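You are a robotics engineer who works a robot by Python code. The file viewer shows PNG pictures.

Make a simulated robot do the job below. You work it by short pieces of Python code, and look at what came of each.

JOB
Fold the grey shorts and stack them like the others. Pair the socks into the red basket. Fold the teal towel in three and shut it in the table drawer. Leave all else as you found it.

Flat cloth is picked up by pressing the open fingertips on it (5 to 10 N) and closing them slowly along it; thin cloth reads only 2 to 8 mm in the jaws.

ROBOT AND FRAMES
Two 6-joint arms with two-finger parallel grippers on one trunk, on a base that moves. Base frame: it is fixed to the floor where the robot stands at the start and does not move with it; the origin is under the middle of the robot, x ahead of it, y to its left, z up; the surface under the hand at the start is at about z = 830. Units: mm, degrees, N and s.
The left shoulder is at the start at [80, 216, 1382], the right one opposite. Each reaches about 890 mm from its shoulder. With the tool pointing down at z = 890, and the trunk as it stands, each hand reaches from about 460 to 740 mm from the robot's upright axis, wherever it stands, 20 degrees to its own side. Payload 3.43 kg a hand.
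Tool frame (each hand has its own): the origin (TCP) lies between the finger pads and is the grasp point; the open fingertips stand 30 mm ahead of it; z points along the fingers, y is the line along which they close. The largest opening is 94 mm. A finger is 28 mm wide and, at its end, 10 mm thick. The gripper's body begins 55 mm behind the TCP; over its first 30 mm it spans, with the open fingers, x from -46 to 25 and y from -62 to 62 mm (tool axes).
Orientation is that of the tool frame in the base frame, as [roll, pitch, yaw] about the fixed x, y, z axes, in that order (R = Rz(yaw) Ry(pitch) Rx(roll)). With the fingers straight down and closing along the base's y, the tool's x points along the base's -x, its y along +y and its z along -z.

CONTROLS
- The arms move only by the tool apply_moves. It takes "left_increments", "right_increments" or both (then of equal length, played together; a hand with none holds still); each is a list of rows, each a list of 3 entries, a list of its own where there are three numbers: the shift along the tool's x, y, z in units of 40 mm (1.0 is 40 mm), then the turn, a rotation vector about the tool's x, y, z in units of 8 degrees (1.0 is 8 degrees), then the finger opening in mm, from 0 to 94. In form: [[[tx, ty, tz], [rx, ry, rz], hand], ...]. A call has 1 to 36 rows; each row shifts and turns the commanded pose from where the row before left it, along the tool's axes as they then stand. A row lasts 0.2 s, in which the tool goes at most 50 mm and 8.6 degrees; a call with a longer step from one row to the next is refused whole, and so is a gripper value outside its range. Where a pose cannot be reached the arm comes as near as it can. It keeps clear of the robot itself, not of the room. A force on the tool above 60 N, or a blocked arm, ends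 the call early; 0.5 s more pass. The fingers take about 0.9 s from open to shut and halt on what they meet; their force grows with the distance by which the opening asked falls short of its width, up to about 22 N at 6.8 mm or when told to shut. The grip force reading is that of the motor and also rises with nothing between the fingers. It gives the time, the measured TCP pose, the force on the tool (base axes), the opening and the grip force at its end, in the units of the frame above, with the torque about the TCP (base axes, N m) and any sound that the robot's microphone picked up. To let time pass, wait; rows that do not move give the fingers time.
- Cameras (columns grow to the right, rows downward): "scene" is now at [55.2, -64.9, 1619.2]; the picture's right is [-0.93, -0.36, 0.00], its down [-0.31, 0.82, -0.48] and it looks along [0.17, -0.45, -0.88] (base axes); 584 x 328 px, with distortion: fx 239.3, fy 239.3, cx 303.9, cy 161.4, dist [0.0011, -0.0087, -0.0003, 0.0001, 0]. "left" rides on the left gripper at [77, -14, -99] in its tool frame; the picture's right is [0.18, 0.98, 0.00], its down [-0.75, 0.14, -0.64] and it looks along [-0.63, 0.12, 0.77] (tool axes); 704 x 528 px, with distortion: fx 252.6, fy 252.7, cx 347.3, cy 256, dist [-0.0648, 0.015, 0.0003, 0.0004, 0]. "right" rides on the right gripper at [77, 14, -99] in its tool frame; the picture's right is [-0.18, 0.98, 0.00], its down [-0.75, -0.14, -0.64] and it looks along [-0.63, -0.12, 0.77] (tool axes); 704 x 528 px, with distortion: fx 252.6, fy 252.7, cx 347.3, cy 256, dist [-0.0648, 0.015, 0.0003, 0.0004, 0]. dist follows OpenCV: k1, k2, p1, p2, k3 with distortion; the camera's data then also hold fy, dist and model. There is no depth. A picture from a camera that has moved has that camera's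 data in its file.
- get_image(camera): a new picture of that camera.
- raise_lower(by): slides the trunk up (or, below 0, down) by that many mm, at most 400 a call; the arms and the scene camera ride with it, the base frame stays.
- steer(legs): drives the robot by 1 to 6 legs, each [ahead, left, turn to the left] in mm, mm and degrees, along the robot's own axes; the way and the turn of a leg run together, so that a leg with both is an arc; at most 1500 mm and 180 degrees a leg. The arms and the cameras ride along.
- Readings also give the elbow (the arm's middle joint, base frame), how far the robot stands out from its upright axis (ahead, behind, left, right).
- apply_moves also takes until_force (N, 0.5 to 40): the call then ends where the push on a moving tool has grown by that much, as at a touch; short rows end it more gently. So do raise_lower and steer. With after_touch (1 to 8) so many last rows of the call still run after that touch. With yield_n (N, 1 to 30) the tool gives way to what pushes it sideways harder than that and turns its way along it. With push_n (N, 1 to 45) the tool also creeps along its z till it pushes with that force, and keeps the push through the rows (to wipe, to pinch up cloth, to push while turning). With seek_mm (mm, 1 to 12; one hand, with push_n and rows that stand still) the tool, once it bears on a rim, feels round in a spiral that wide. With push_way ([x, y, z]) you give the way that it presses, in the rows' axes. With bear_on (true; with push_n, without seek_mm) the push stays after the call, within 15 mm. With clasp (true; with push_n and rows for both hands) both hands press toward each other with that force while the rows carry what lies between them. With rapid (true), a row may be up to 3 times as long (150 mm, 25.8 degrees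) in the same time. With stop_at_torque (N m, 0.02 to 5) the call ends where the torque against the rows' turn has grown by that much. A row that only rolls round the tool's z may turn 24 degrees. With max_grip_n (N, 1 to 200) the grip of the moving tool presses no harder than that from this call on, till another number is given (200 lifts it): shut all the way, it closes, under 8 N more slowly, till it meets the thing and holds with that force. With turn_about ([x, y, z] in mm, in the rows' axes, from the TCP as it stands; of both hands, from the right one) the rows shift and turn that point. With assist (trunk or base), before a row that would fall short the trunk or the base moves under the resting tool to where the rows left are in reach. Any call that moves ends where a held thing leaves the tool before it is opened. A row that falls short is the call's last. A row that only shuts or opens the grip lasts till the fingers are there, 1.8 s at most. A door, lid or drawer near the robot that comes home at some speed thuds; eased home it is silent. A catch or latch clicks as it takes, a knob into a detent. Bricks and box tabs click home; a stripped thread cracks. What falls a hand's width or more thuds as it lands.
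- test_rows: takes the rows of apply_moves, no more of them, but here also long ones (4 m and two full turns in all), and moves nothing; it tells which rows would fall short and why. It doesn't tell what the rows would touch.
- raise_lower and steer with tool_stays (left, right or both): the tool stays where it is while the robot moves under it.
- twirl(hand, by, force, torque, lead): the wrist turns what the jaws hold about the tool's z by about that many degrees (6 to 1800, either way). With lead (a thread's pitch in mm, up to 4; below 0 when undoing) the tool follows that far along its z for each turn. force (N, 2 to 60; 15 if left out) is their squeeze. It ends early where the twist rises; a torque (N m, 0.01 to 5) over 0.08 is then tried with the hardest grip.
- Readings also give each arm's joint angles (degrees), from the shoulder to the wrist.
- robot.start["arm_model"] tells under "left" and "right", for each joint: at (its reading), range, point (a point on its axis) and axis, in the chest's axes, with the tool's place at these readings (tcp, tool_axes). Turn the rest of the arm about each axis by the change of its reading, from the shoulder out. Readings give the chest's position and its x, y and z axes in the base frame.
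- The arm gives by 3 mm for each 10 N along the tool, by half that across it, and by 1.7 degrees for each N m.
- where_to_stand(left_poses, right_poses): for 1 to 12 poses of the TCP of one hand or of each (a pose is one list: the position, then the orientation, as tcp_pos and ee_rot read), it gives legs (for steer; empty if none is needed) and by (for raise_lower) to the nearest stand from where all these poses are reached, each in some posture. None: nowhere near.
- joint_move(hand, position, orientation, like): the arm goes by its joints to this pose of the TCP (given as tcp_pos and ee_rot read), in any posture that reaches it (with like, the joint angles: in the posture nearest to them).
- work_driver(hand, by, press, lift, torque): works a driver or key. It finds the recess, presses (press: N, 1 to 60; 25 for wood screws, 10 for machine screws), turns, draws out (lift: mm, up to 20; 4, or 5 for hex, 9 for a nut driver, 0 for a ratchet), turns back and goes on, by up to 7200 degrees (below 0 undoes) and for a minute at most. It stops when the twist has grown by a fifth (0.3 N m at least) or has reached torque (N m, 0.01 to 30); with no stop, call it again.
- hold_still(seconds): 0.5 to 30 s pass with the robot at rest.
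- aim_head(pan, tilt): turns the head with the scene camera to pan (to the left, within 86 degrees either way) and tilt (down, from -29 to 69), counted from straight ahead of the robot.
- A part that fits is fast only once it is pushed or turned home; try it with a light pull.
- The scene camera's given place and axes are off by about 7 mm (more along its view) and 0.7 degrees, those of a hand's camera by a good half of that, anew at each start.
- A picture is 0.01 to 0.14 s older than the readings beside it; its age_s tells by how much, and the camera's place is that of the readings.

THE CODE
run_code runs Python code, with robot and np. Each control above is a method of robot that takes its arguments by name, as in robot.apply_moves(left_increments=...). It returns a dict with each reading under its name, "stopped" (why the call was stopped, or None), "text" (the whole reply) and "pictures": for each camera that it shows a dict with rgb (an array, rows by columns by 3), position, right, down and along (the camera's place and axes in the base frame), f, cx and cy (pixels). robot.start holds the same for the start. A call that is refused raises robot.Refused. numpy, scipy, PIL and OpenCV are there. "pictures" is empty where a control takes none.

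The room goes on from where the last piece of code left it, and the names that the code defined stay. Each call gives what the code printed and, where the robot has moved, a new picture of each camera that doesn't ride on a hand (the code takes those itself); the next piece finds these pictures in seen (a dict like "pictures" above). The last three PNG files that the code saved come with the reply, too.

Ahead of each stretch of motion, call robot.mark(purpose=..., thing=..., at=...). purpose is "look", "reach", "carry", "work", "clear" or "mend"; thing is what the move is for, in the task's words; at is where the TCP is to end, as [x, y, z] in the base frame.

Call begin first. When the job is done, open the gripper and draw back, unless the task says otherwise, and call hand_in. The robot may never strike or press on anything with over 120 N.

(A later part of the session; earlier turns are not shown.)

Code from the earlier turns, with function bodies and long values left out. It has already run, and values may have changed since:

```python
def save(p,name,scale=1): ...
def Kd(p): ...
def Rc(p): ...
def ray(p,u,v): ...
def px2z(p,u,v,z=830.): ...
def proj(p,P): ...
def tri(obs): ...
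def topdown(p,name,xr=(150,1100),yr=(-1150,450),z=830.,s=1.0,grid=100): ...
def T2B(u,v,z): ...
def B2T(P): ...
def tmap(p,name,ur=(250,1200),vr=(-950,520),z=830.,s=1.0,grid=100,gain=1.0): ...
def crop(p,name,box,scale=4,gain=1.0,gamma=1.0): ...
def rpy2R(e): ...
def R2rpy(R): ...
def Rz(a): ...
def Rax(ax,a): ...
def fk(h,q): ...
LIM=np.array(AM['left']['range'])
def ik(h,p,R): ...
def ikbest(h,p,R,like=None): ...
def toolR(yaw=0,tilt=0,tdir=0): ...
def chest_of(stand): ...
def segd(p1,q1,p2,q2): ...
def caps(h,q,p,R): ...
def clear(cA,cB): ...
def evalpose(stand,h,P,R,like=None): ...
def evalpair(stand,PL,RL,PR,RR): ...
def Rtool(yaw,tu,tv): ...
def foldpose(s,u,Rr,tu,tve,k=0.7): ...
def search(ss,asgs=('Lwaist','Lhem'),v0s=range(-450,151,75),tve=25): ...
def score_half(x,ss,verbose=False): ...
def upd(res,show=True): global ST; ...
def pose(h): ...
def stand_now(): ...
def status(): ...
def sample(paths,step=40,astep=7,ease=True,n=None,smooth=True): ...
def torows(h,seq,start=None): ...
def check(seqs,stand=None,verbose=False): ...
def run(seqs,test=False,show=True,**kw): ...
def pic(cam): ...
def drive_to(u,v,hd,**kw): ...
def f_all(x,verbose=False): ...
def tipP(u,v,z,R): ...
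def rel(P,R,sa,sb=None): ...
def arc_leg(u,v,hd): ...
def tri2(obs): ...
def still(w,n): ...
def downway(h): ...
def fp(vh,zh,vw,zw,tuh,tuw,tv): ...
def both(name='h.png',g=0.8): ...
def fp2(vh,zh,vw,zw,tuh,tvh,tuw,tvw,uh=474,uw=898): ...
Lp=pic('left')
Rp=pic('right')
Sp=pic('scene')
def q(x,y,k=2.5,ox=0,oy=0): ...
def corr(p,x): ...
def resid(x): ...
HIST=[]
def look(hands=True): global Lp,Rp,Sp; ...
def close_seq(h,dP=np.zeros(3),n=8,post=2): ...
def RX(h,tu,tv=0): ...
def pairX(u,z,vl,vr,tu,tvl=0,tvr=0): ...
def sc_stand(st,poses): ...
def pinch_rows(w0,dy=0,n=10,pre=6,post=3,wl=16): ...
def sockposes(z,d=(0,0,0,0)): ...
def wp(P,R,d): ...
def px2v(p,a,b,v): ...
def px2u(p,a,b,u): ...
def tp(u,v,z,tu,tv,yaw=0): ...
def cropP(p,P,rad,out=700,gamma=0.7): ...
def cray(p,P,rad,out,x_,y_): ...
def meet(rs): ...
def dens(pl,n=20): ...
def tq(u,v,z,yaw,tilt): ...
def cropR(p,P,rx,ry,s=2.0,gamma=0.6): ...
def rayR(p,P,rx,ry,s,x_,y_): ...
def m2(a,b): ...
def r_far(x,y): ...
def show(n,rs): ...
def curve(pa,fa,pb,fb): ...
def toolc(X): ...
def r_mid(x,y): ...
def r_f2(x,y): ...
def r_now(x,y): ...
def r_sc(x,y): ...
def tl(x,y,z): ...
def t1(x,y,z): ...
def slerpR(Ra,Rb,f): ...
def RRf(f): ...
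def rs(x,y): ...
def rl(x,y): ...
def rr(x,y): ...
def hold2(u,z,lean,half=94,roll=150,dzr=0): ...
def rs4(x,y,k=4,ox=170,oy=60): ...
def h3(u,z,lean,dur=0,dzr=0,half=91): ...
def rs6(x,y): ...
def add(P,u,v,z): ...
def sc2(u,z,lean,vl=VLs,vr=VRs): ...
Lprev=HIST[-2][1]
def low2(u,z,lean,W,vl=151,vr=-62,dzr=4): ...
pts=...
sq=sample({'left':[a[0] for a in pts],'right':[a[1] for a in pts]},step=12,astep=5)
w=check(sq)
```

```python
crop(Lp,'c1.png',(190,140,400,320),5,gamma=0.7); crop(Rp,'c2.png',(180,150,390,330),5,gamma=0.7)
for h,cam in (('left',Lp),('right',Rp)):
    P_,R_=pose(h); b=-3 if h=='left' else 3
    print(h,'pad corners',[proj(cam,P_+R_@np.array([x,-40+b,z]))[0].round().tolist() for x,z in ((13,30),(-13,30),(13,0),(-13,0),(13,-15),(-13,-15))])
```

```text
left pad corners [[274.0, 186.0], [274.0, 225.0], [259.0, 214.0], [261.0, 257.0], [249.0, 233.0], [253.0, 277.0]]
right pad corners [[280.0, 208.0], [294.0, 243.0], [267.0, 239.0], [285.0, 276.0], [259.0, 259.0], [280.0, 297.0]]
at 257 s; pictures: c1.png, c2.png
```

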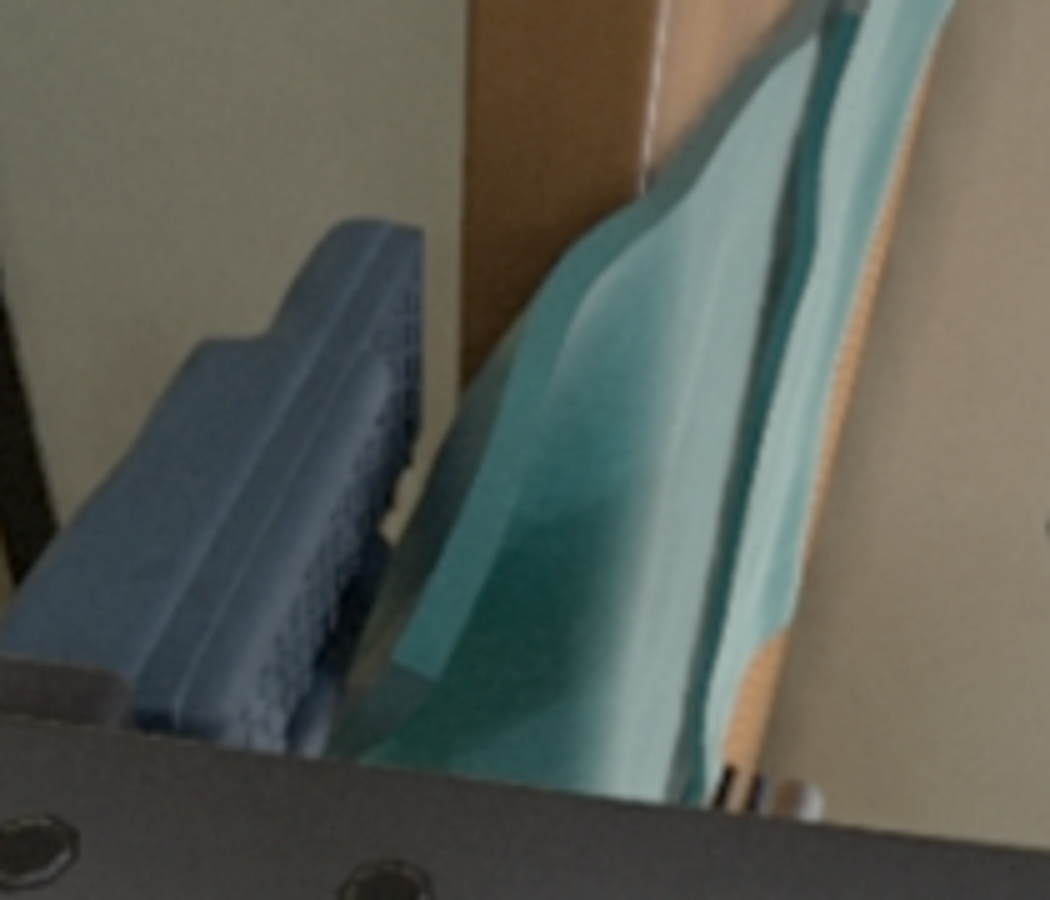

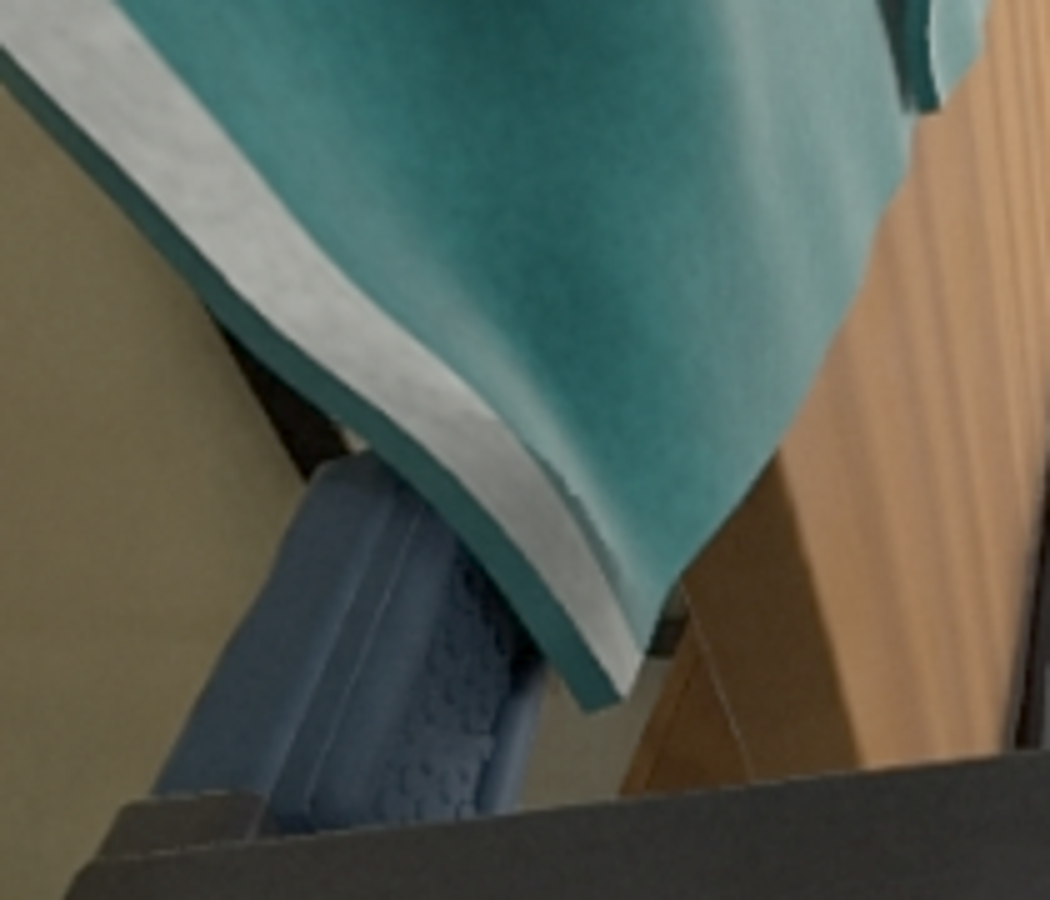

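```python
status()
look()
import inspect
from PIL import Image
Image.fromarray(Lp['rgb']).save('L.png');Image.fromarray(Rp['rgb']).save('R.png');Image.fromarray(Sp['rgb']).resize((1168,656),Image.LANCZOS).save('S.png')
```

```text
t 257.2 stopped None stand [-1.5420e+02  5.7300e+01 -1.0000e-01  1.2098e+03]
  left T [354.6 151.  856.7] tip [383.9 151.  850.5] zdir [ 0.98 -0.   -0.21] F [2.8, -0.4, -0.4] w 79.8 g 0.0 q [-28, -15, 0, 120, -47, -39, -44]
  right T [354.8 -61.9 856.9] tip [384.1 -61.7 850.6] zdir [ 0.98  0.01 -0.21] F [0.0, 1.6, 0.5] w 79.5 g 0.1 q [-23, -17, 0, 122, -40, -35, 130]
   ["left joints allow a turn about the tool's z of: [120.0, -210.0]", "right joints allow a turn about the tool's z of: [40.0, -300.0]"]
at 257 s; pictures: L.png, R.png, S.png
```

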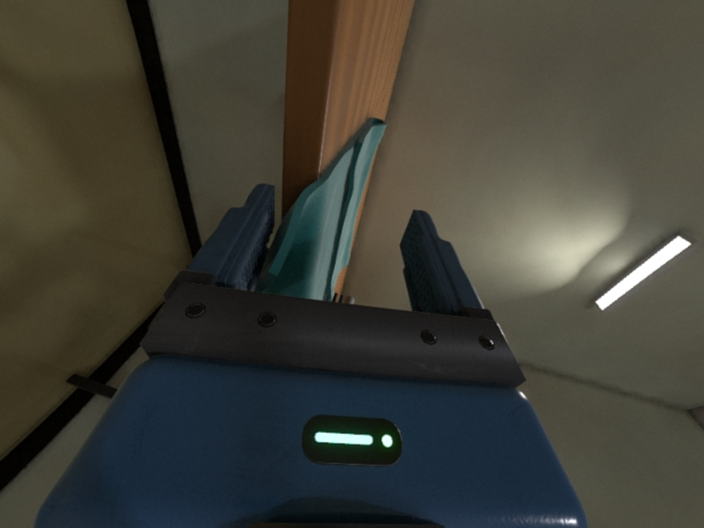

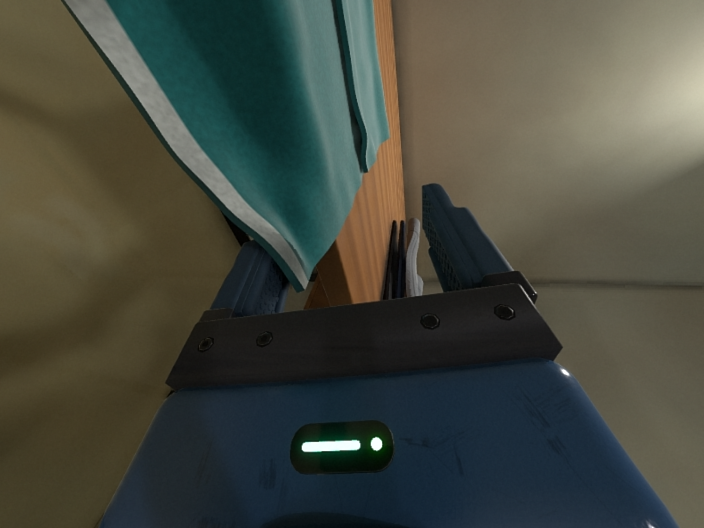

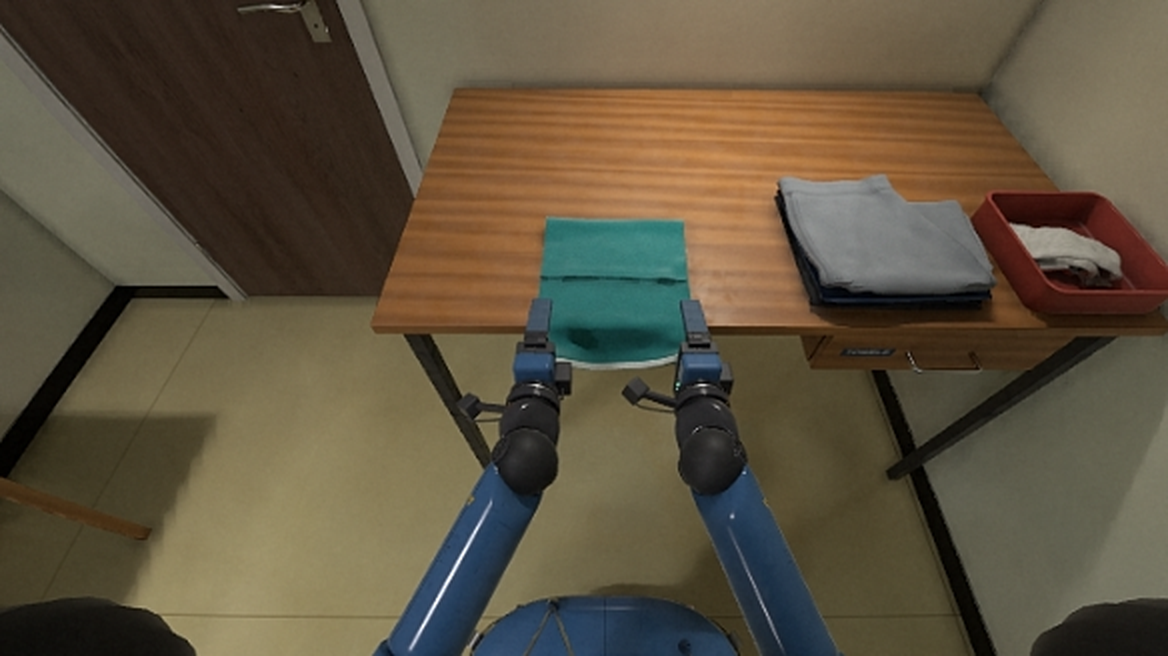

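```python
crop(Lp,'a.png',(190,100,420,330),4,gamma=0.7)
crop(Rp,'b.png',(170,130,420,330),4,gamma=0.7)
crop(Sp,'c.png',(240,95,380,215),8,gamma=0.8)
for h,p in (('left',Lp),('right',Rp)):
    P,R=pose(h)
    print(h,'cam',B2T(np.array(p['position'])).round(1), 'R',[B2T(R[:,k]).round(2) for k in range(3)])
    for x in (-14,0,14):
        print(x,[proj(p,np.array([P+R@np.array([x,-40,z])]))[0].round(0) for z in (30,15,0,-15)])
```

```text
left cam [254.5 229.1 863.2] R [array([0., 1., 0.]), array([ 0.21, -0.  ,  0.98]), array([ 0.98, -0.  , -0.21])]
-14 [array([279., 227.]), array([273., 242.]), array([267., 259.]), array([259., 280.])]
0 [array([279., 207.]), array([273., 221.]), array([266., 238.]), array([258., 258.])]
14 [array([279., 185.]), array([273., 198.]), array([266., 213.]), array([257., 232.])]
right cam [260.7  14.  892. ] R [array([-0.01,  1.  ,  0.  ]), array([ 0.21, -0.  ,  0.98]), array([ 0.98,  0.01, -0.21])]
-14 [array([290., 245.]), array([286., 261.]), array([281., 278.]), array([275., 299.])]
0 [array([283., 227.]), array([278., 242.]), array([272., 260.]), array([264., 280.])]
14 [array([275., 208.]), array([268., 221.]), array([261., 238.]), array([252., 258.])]
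at 257 s; pictures: a.png, b.png, c.png
```

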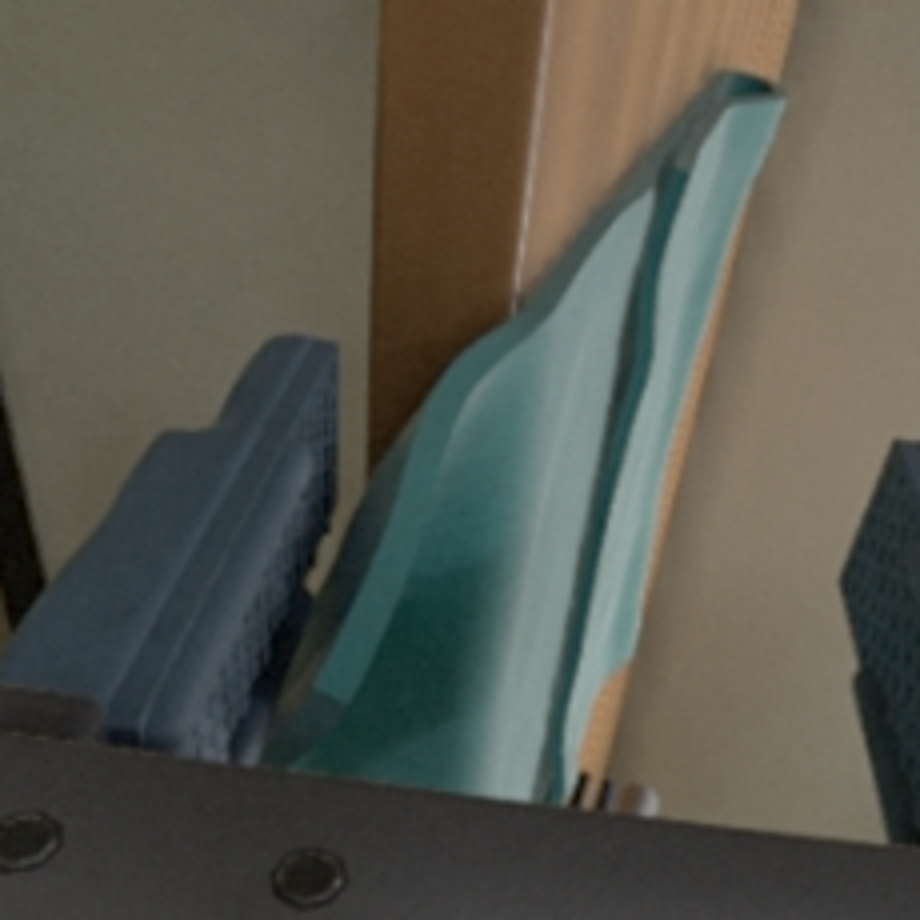

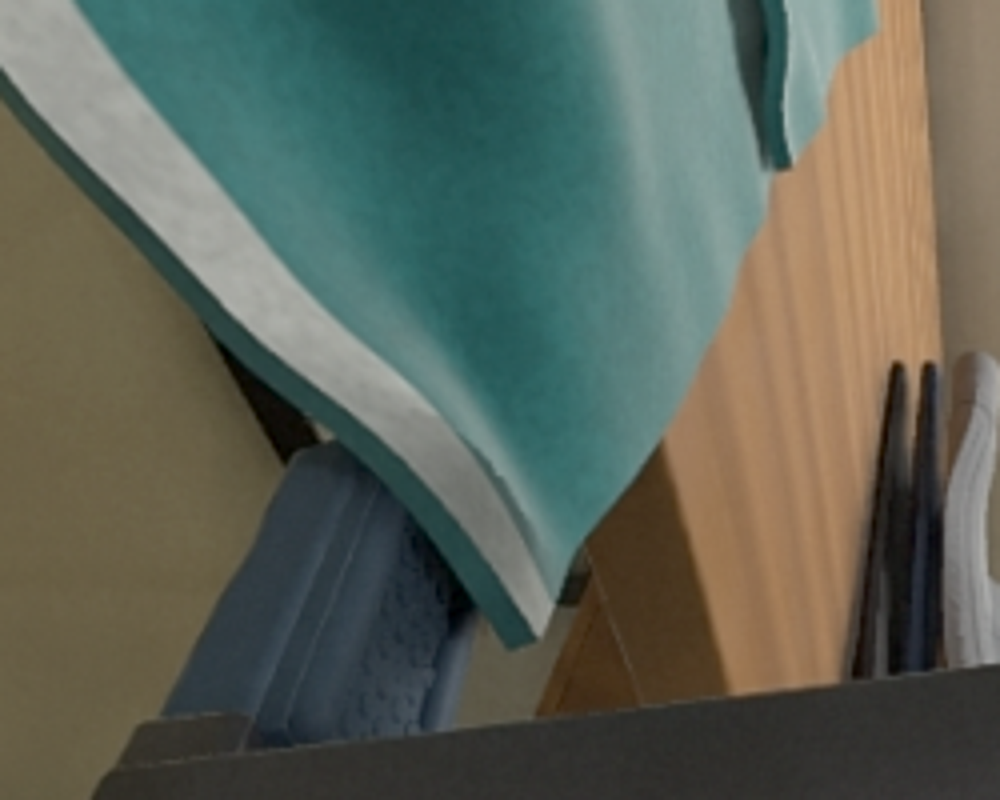

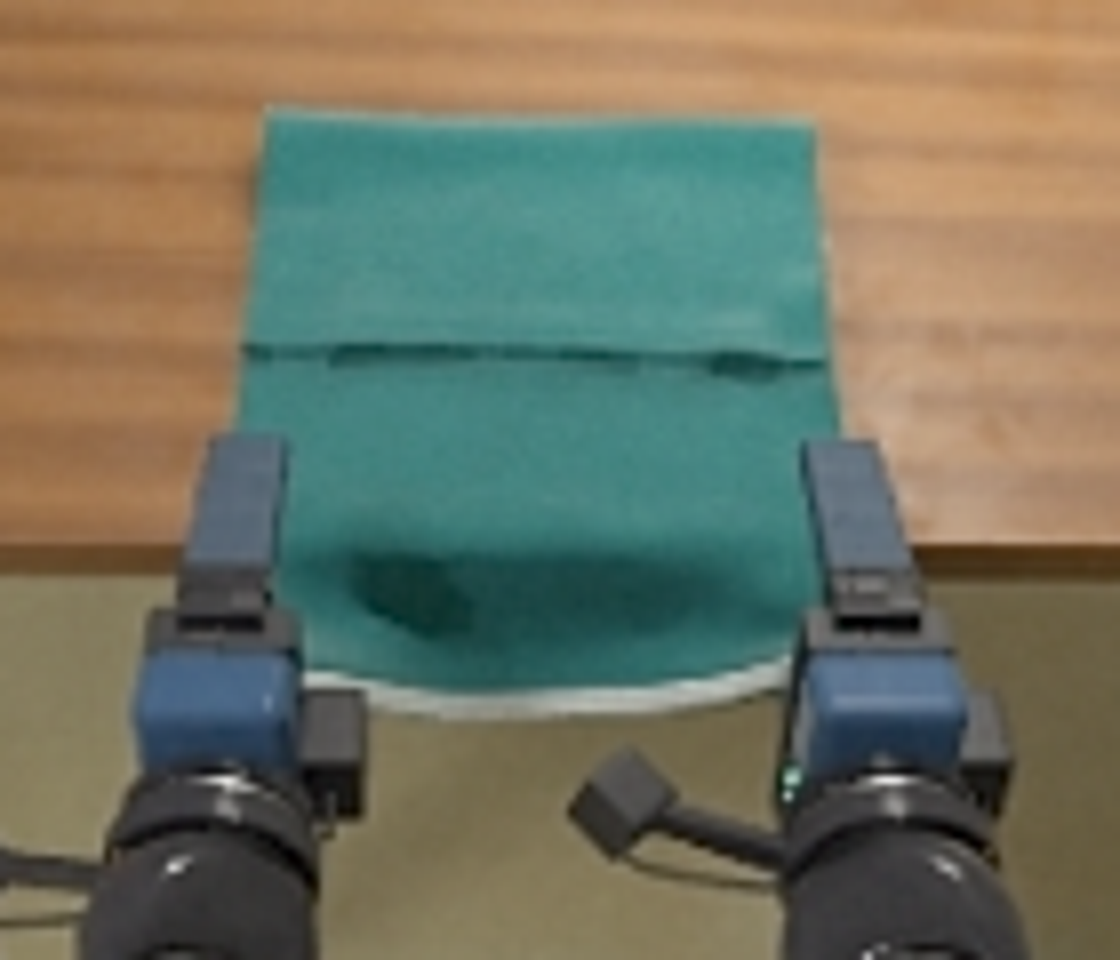

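```python
robot.mark(purpose='reach',thing='teal towel',at=list(map(float,low2(381,816,78,46,vl=135)[0][0])))
L1=low2(381,816,78,46,vl=135)[0]; R1=low2(378,815,78,22,vr=-60,dzr=0)[1]
sq=sample({'left':[L1],'right':[R1]},step=9)
print(len(sq['left'])); check(sq)
run(sq); look()
crop(Lp,'a.png',(190,100,420,330),4,gamma=0.7)
crop(Rp,'b.png',(190,130,440,330),4,gamma=0.7)
crop(Sp,'c.png',(240,95,380,215),8,gamma=0.8)
```

```text
5
Traceback (most recent call last):
  File "code12", line 56, in check
    q,m,c=evalpose(stand,h,P,R,like[h])
          ~~~~~~~~^^^^^^^^^^^^^^^^^^^^^
  File "code8", line 23, in evalpose
    q,m=ikbest(h,p,Rr,like)
        ~~~~~~^^^^^^^^^^^^^
  File "code7", line 29, in ikbest
    s=ik(h,p,R)
  File "code7", line 11, in ik
    c=(D*D-L1*L1-L2*L2)/(2*L1*L2)
           ~~^~~
TypeError: can't multiply sequence by non-int of type 'tuple'
at 257 s; pictures: none, as the robot has not moved
```

```python
import linecache
L1=np.hypot(37.1,362.4)
wl_=low2(381,816,78,46,vl=135)[0]; wr_=low2(378,815,78,22,vr=-60,dzr=0)[1]
robot.mark(purpose='reach',thing='teal towel',at=list(map(float,wl_[0])))
sq=sample({'left':[wl_],'right':[wr_]},step=9)
print(len(sq['left'])); check(sq)
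run(sq); look()
crop(Lp,'a.png',(190,100,420,330),4,gamma=0.7)
crop(Rp,'b.png',(190,130,440,330),4,gamma=0.7)
crop(Sp,'c.png',(240,95,380,215),8,gamma=0.8)
```

```text
5
rows 5 joint margin 26 clearance 34 max joint step 2
t 258.6 stopped None stand [-1.5420e+02  5.7200e+01 -1.0000e-01  1.2098e+03]
  left T [356.8 135.3 844.7] tip [386.2 135.3 838.5] zdir [ 0.98  0.   -0.21] F [3.4, 1.4, 1.5] w 46.2 g 0.1 q [-31, -14, 0, 117, -52, -40, -39]
  right T [351.4 -60.4 831.4] tip [380.7 -60.4 825.1] zdir [ 0.98 -0.   -0.21] F [0.2, 2.6, 0.9] w 22.4 g 0.1 q [-24, -17, 0, 118, -47, -33, 137]
   ["left joints allow a turn about the tool's z of: [130.0, -210.0]", "right joints allow a turn about the tool's z of: [30.0, -310.0]"]
at 259 s; pictures: scene, a.png, b.png, c.png
```

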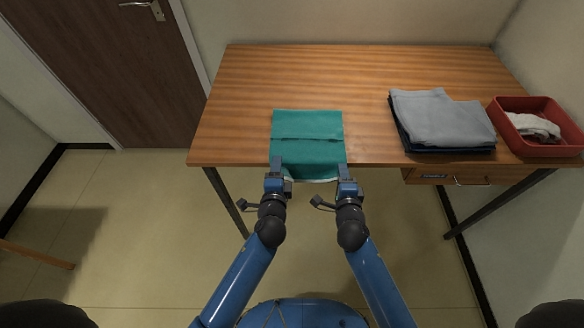

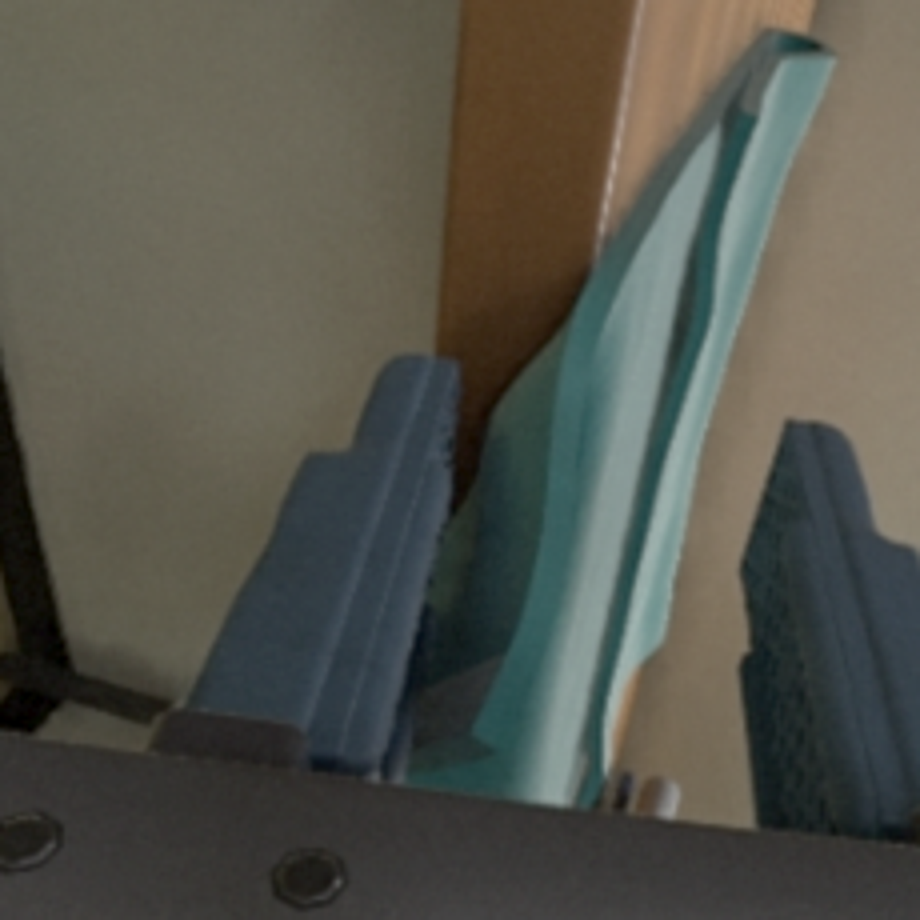

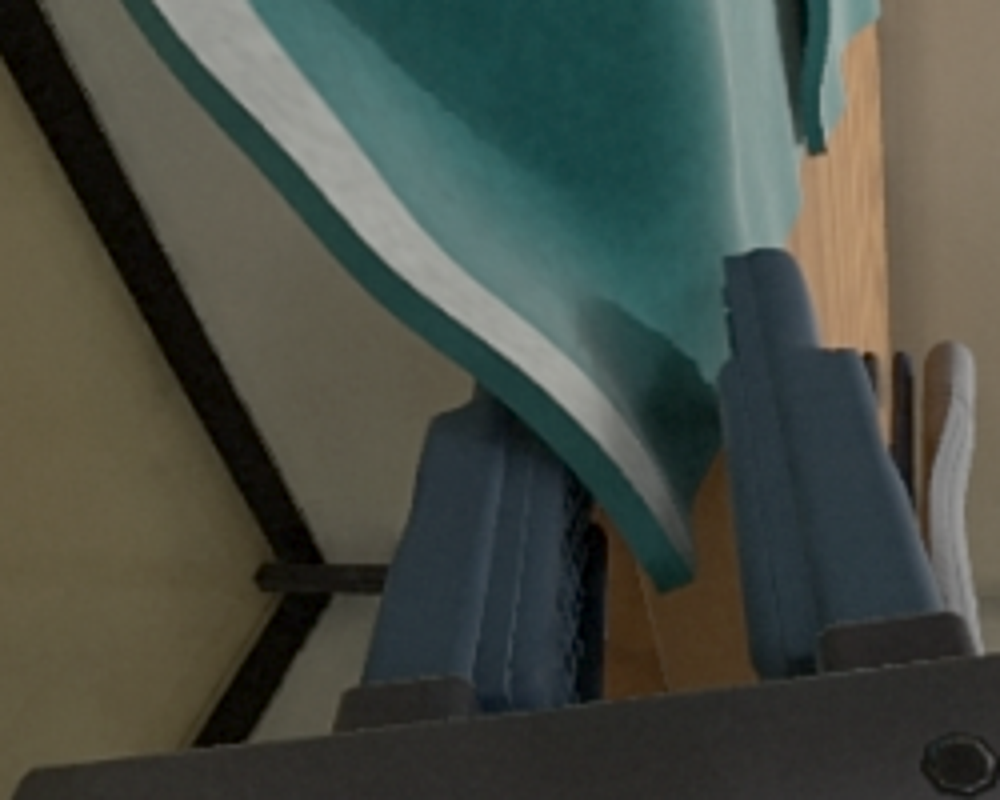

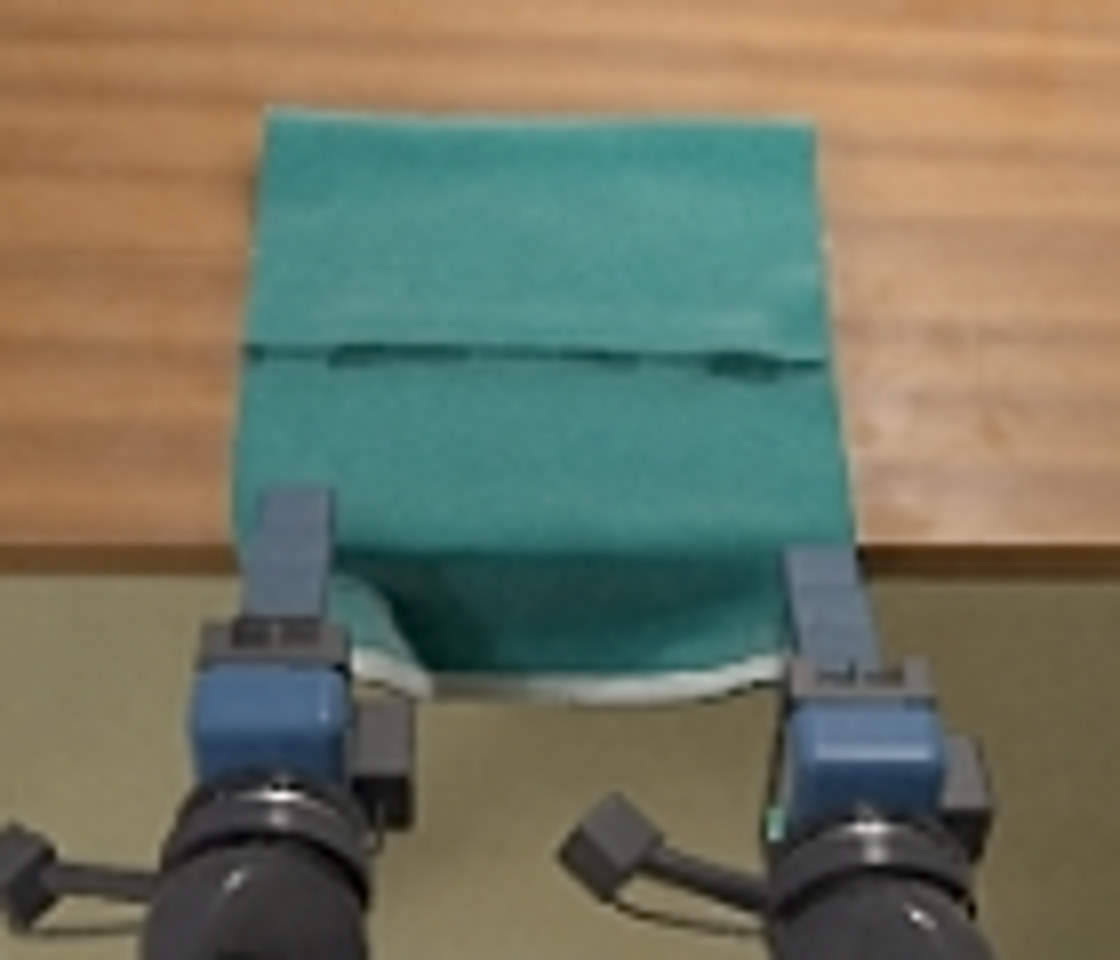

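```python
P,R=pose('left')
for nm,(x,y) in dict(edge=(190+590/4,100+290/4),m1=(190+565/4,100+450/4),m2=(190+540/4,100+600/4),corner=(190+485/4,100+745/4)).items():
    o,d=rl(x,y); ot=B2T(o); dt=B2T(d)
    print(nm)
    for v in (165,155,145,135,125,115,105):
        X=ot+dt*(v-ot[1])/dt[1]; Xb=T2B(*X)
        print('   ',X.round(0),'tool',(R.T@(Xb-P)).round(0),'d',np.linalg.norm(X-np.array([397,165,832])).round(0),'scene',((proj(Sp,np.array([Xb]))[0]-[240,95])*8).round(0))
```

```text
edge
    [376. 165. 830.] tool [ 30. -10.  22.] d 21.0 scene [228. 585.]
    [401. 155. 826.] tool [20. -9. 47.] d 12.0 scene [260. 540.]
    [426. 145. 821.] tool [10. -8. 73.] d 37.0 scene [290. 496.]
    [451. 135. 817.] tool [-0. -8. 98.] d 64.0 scene [320. 454.]
    [476. 125. 813.] tool [-10.  -7. 123.] d 90.0 scene [347. 415.]
    [501. 115. 808.] tool [-20.  -6. 148.] d 118.0 scene [374. 376.]
    [526. 105. 804.] tool [-30.  -5. 174.] d 145.0 scene [399. 340.]
m1
    [338. 165. 837.] tool [ 30. -11. -17.] d 60.0 scene [217. 661.]
    [354. 155. 834.] tool [ 20. -11.  -0.] d 44.0 scene [248. 627.]
    [371. 145. 831.] tool [ 10. -10.  17.] d 33.0 scene [279. 595.]
    [388. 135. 828.] tool [ -0. -10.  34.] d 31.0 scene [308. 563.]
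    [405. 125. 825.] tool [-10.  -9.  51.] d 41.0 scene [337. 533.]
    [422. 115. 823.] tool [-20.  -8.  68.] d 57.0 scene [364. 503.]
    [439. 105. 820.] tool [-30.  -8.  85.] d 74.0 scene [391. 475.]
m2
    [315. 165. 841.] tool [ 30. -12. -40.] d 82.0 scene [210. 708.]
    [328. 155. 839.] tool [ 20. -12. -27.] d 70.0 scene [241. 682.]
    [340. 145. 837.] tool [ 10. -11. -15.] d 61.0 scene [271. 657.]
    [352. 135. 835.] tool [ -0. -11.  -3.] d 54.0 scene [301. 632.]
    [364. 125. 832.] tool [-10. -10.  10.] d 52.0 scene [330. 608.]
    [377. 115. 830.] tool [-20. -10.  22.] d 54.0 scene [358. 585.]
    [389. 105. 828.] tool [-30.  -9.  35.] d 61.0 scene [385. 562.]
corner
    [300. 165. 842.] tool [ 30. -15. -55.] d 98.0 scene [206. 744.]
    [309. 155. 840.] tool [ 20. -15. -46.] d 89.0 scene [237. 725.]
    [318. 145. 838.] tool [ 10. -15. -37.] d 82.0 scene [267. 707.]
    [327. 135. 836.] tool [ -0. -15. -27.] d 76.0 scene [296. 688.]
    [336. 125. 834.] tool [-10. -15. -18.] d 73.0 scene [325. 670.]
    [345. 115. 832.] tool [-20. -15.  -9.] d 72.0 scene [354. 653.]
    [354. 105. 830.] tool [-30. -15.   0.] d 74.0 scene [382. 636.]
at 259 s; pictures: none, as the robot has not moved
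```

```python
wl_=low2(381,818,78,20,vl=135)[0]
robot.mark(purpose='reach',thing='teal towel',at=list(map(float,wl_[0])))
PR_,RR_=pose('right')
sq=sample({'left':[wl_],'right':[(PR_,RR_,20.)]},step=6,ease=False)
for h in sq:
    sq[h]+= [(sq[h][-1][0],sq[h][-1][1],0.)]*2
print(len(sq['left'])); run(sq); look()
crop(Lp,'a.png',(220,100,450,330),4,gamma=0.7)
crop(Rp,'b.png',(190,130,440,330),4,gamma=0.7)
crop(Sp,'c.png',(240,95,380,215),8,gamma=0.8)
```

```text
4
t 260.4 stopped None stand [-1.5430e+02  5.7200e+01 -1.0000e-01  1.2098e+03]
  left T [353.8 135.2 834.2] tip [383.2 135.1 827.9] zdir [ 0.98 -0.   -0.21] F [2.2, 1.8, 1.1] w 7.6 g 14.7 q [-31, -14, 0, 116, -53, -39, -36]
  right T [351.7 -60.4 831.6] tip [381.1 -60.4 825.3] zdir [ 0.98 -0.   -0.21] F [-1.2, 1.7, -1.1] w 7.3 g 19.7 q [-24, -17, 0, 118, -46, -33, 137]
   ["left joints allow a turn about the tool's z of: [130.0, -210.0]", "right joints allow a turn about the tool's z of: [30.0, -310.0]"]
at 260 s; pictures: scene, a.png, b.png, c.png
```

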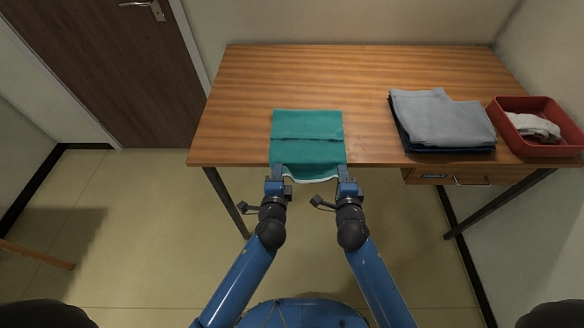

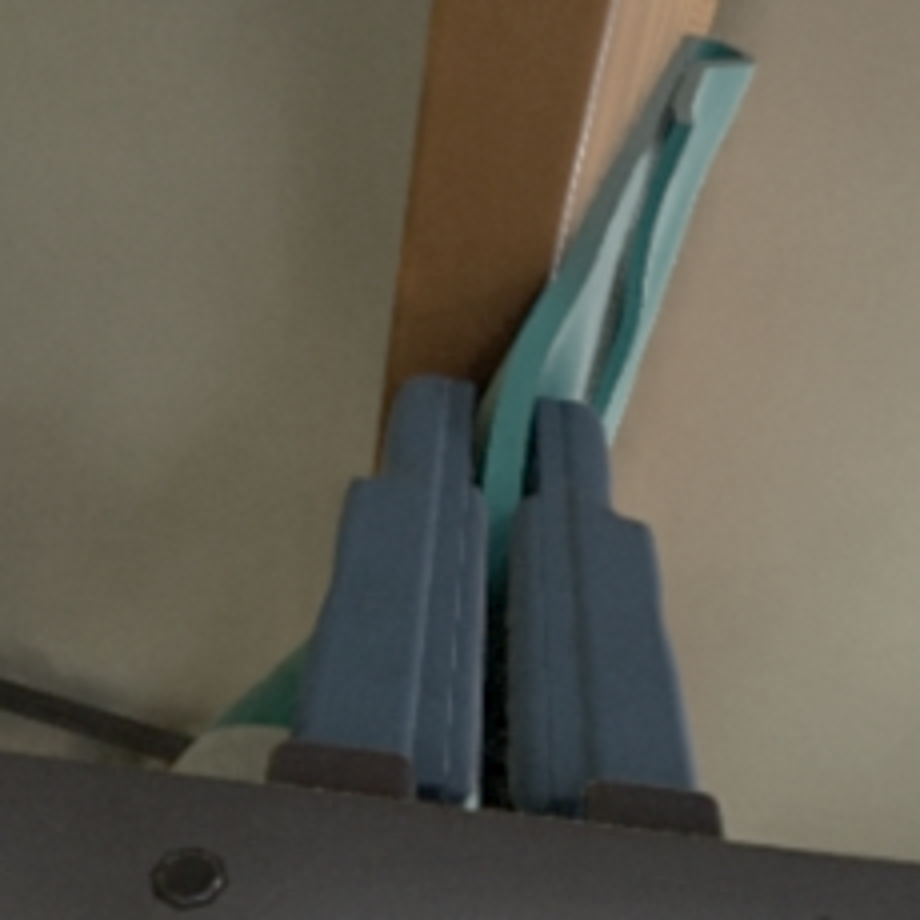

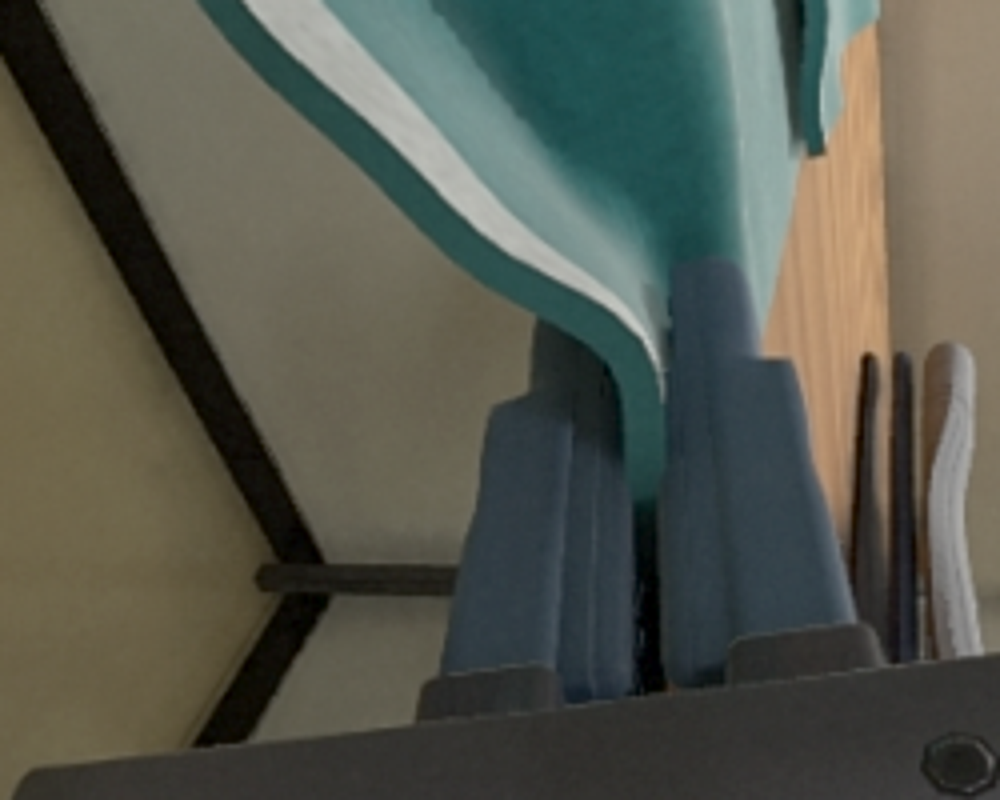

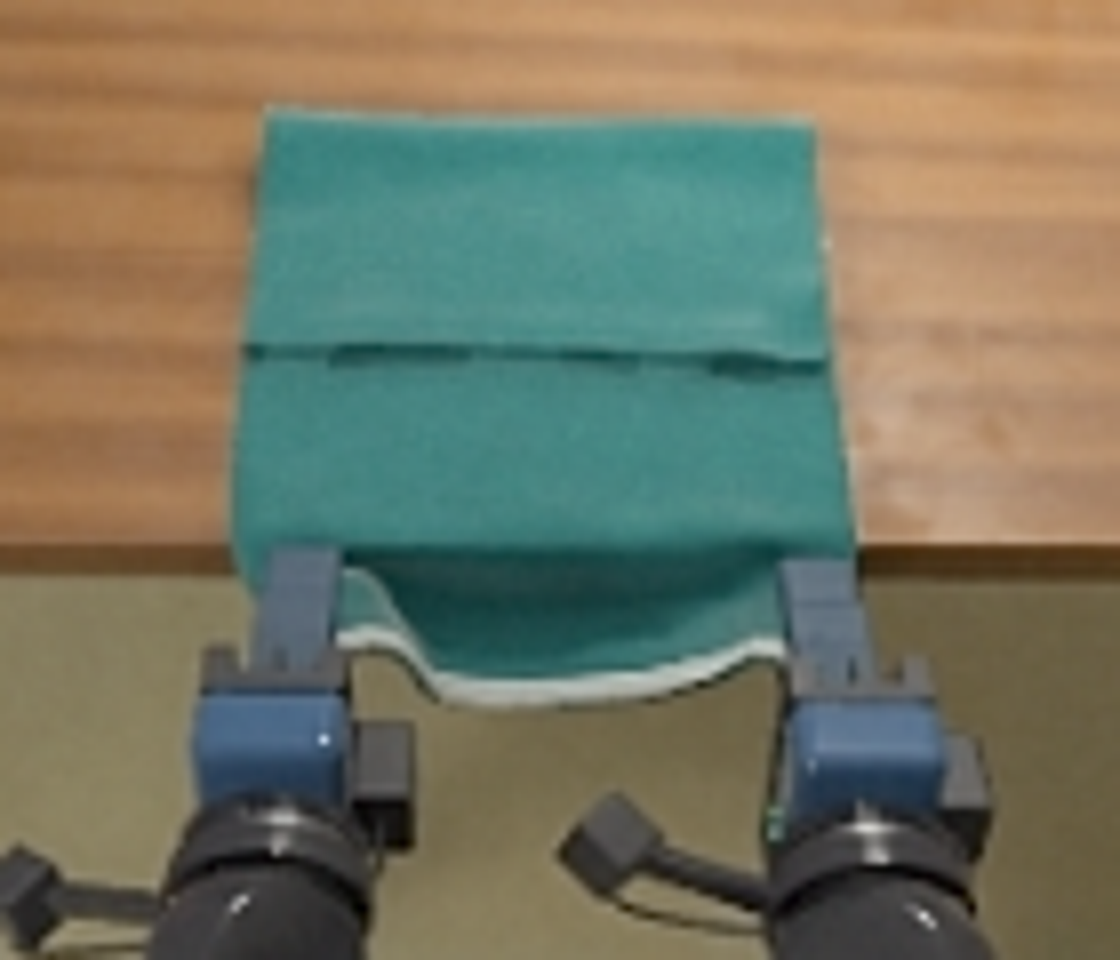

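```python
def pr(u,z,lean,vl,vr,w):
    a,b,c,d=sc2(u,z,lean,vl,vr); return (a,b,w),(c,d,w)
wps=[pr(390,860,72,141,-61,0),pr(420,900,55,147,-62,0),pr(470,928,35,150,-63,0),pr(520,918,20,150,-63,0),pr(558,884,10,150,-63,0),pr(570,857,5,150,-63,0)]
sq=sample({'left':[w[0] for w in wps],'right':[w[1] for w in wps]},step=18,astep=5)
check(sq)
for a in [pr(570,851,5,150,-63,0),pr(615,858,14,150,-63,0),pr(630,860,18,150,-63,0)]:
    print(evalpair(stand_now(),a[0][0],a[0][1],a[1][0],a[1][1])[:2])
run(sq,test=True)
```

```text
rows 19 joint margin 3 clearance 32 max joint step 10
(np.float64(13.360621395138125), np.float64(61.0))
(np.float64(24.348989675091744), np.float64(61.00000000000003))
(np.float64(28.45924078559304), np.float64(60.99999999999997))
every row is in reach
at 260 s; pictures: scene
```

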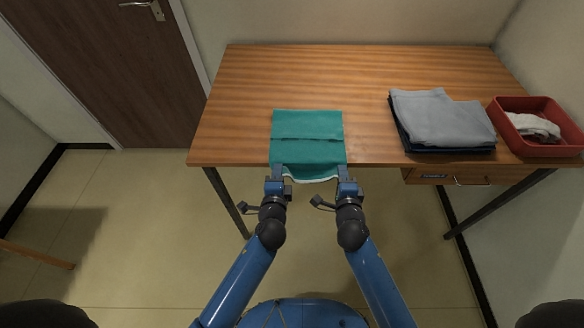

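```python
print(LIM)
for w in wps:
    m,c,ql,qr=evalpair(stand_now(),w[0][0],w[0][1],w[1][0],w[1][1]); print(round(m),ql.round(0),qr.round(0))
wps=[pr(390,860,72,141,-61,0),pr(420,900,57,147,-62,0),pr(470,928,40,150,-63,0),pr(520,918,25,150,-63,0),pr(558,884,13,150,-63,0),pr(570,857,6,150,-63,0)]
sq=sample({'left':[w[0] for w in wps],'right':[w[1] for w in wps]},step=18,astep=5)
check(sq)
```

```text
[[-107.  107.]
 [ -66.  124.]
 [   0.    0.]
 [   2.  147.]
 [-164.  164.]
 [-115.  115.]
 [-172.  172.]]
22 [-29. -11.   0. 123. -37. -49. -54.] [-22. -13.   0. 125. -30. -45. 119.]
18 [-23.   4.   0. 127. -19. -79. -73.] [-18.   3.   0. 129. -15. -79. 103.]
9 [ -17.   26.    0.  113.  -10. -106.  -79.] [ -13.   26.    0.  115.   -8. -106.   99.]
3 [ -13.   41.    0.   90.   -5. -111.  -79.] [ -11.   40.    0.   92.   -4. -112.   98.]
8 [ -12.   50.    0.   66.   -2. -107.  -79.] [  -9.   50.    0.   67.   -2. -107.   99.]
13 [ -11.   56.    0.   51.   -1. -101.  -79.] [  -9.   55.    0.   53.   -1. -102.   99.]
rows 19 joint margin 7 clearance 32 max joint step 9
at 260 s; pictures: none, as the robot has not moved
```

```python
robot.mark(purpose='work',thing='teal towel',at=list(map(float,wps[-1][0][0])))
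run(sq); look()
both('a.png',0.75)
crop(Sp,'c.png',(230,70,390,200),7,gamma=0.8)
```

```text
t 264.7 stopped None stand [-1.5400e+02  5.7200e+01 -1.0000e-01  1.2098e+03]
  left T [566.3 149.5 886.4] tip [569.4 149.6 856.6] zdir [ 0.1   0.   -0.99] F [-0.1, 1.8, 0.0] w 7.6 g 15.2 q [-11, 55, 0, 53, -1, -102, -79]
  right T [566.6 -62.8 887.4] tip [569.9 -62.9 857.6] zdir [ 0.11 -0.01 -0.99] F [1.3, 1.4, 0.9] w 7.3 g 19.3 q [-9, 54, 0, 55, -1, -103, 99]
   ["left joints allow a turn about the tool's z of: [90.0, -250.0]", "right joints allow a turn about the tool's z of: [70.0, -270.0]"]
at 265 s; pictures: scene, a.png, c.png
```

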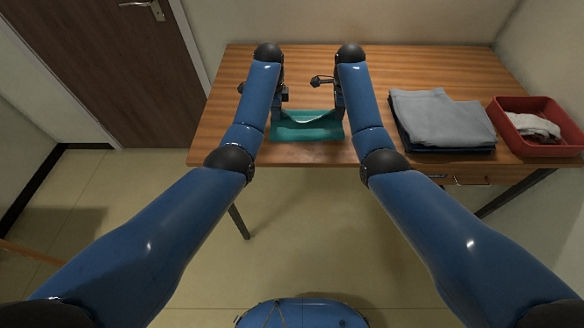

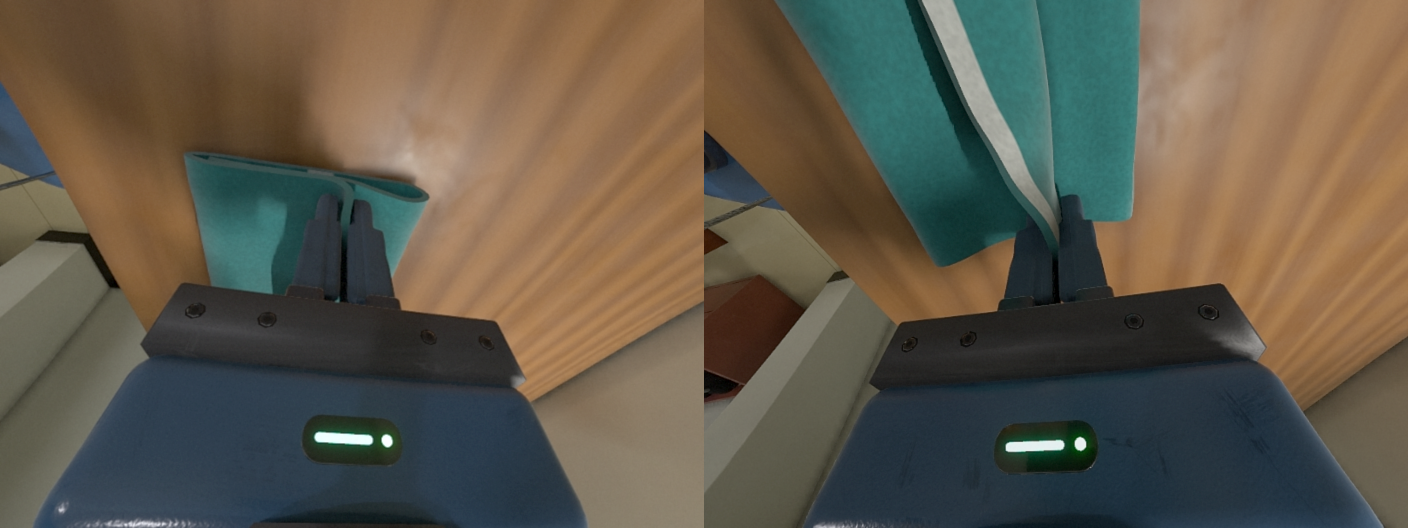

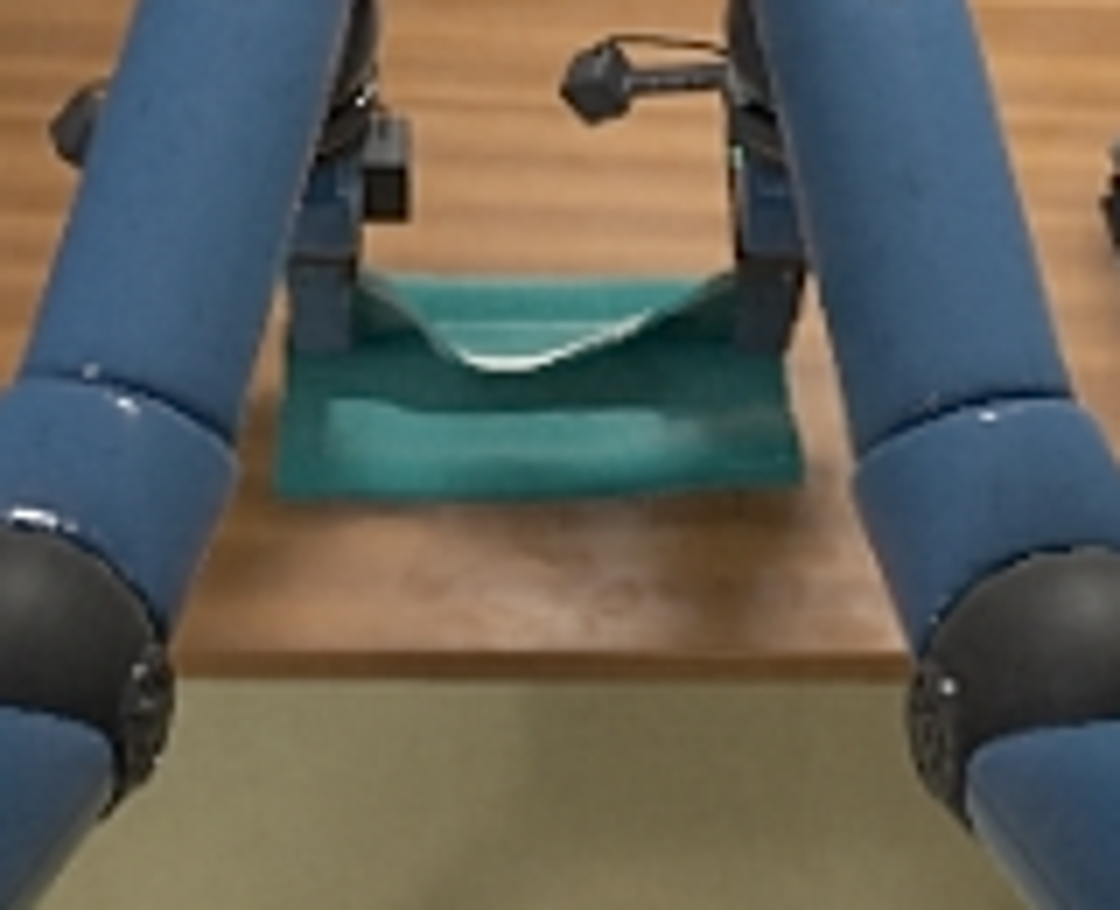

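```python
def pr2(u,z,lean,vl,vr,w,tvl=0,tvr=0):
    Rl_=Rtool(-90,lean,tvl); Rr_=Rtool(-90,lean,tvr)
    return (tipP(u,vl,z,Rl_),Rl_,w),(tipP(u,vr,z,Rr_),Rr_,w)
a=pr2(572,857,0,153,-65,0,-16,6)
print(evalpair(stand_now(),a[0][0],a[0][1],a[1][0],a[1][1]))
sq=sample({'left':[a[0]],'right':[a[1]]},step=10,astep=4); check(sq)
robot.mark(purpose='work',thing='teal towel',at=list(map(float,a[0][0])))
run(sq); look()
both('a.png',0.75)
crop(Sp,'c.png',(230,70,390,200),7,gamma=0.8)
```

```text
(np.float64(13.524991977508279), np.float64(111.84890565351253), array([ -4.78786019,  58.98022435,   0.        ,  42.66314716,
        16.18567088, -99.85031441, -82.09033008]), array([  -6.17665375,   59.81985972,    0.        ,   42.3576486 ,
          6.08812175, -101.47500802,   97.34175444]))
rows 6 joint margin 12 clearance 65 max joint step 4
t 266.4 stopped None stand [-1.5390e+02  5.7100e+01 -1.0000e-01  1.2098e+03]
  left T [571.9 161.1 886.5] tip [572.  152.8 857.7] zdir [ 0.   -0.28 -0.96] F [-0.7, -1.0, 0.2] w 7.6 g 15.1 q [-5, 59, 0, 43, 16, -100, -82]
  right T [572.  -68.6 886.7] tip [571.9 -65.3 856.9] zdir [-0.    0.11 -0.99] F [0.4, 3.1, -0.1] w 7.3 g 18.4 q [-6, 60, 0, 42, 6, -102, 97]
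   ["left joints allow a turn about the tool's z of: [90.0, -250.0]", "right joints allow a turn about the tool's z of: [70.0, -270.0]"]
at 267 s; pictures: scene, a.png, c.png
```

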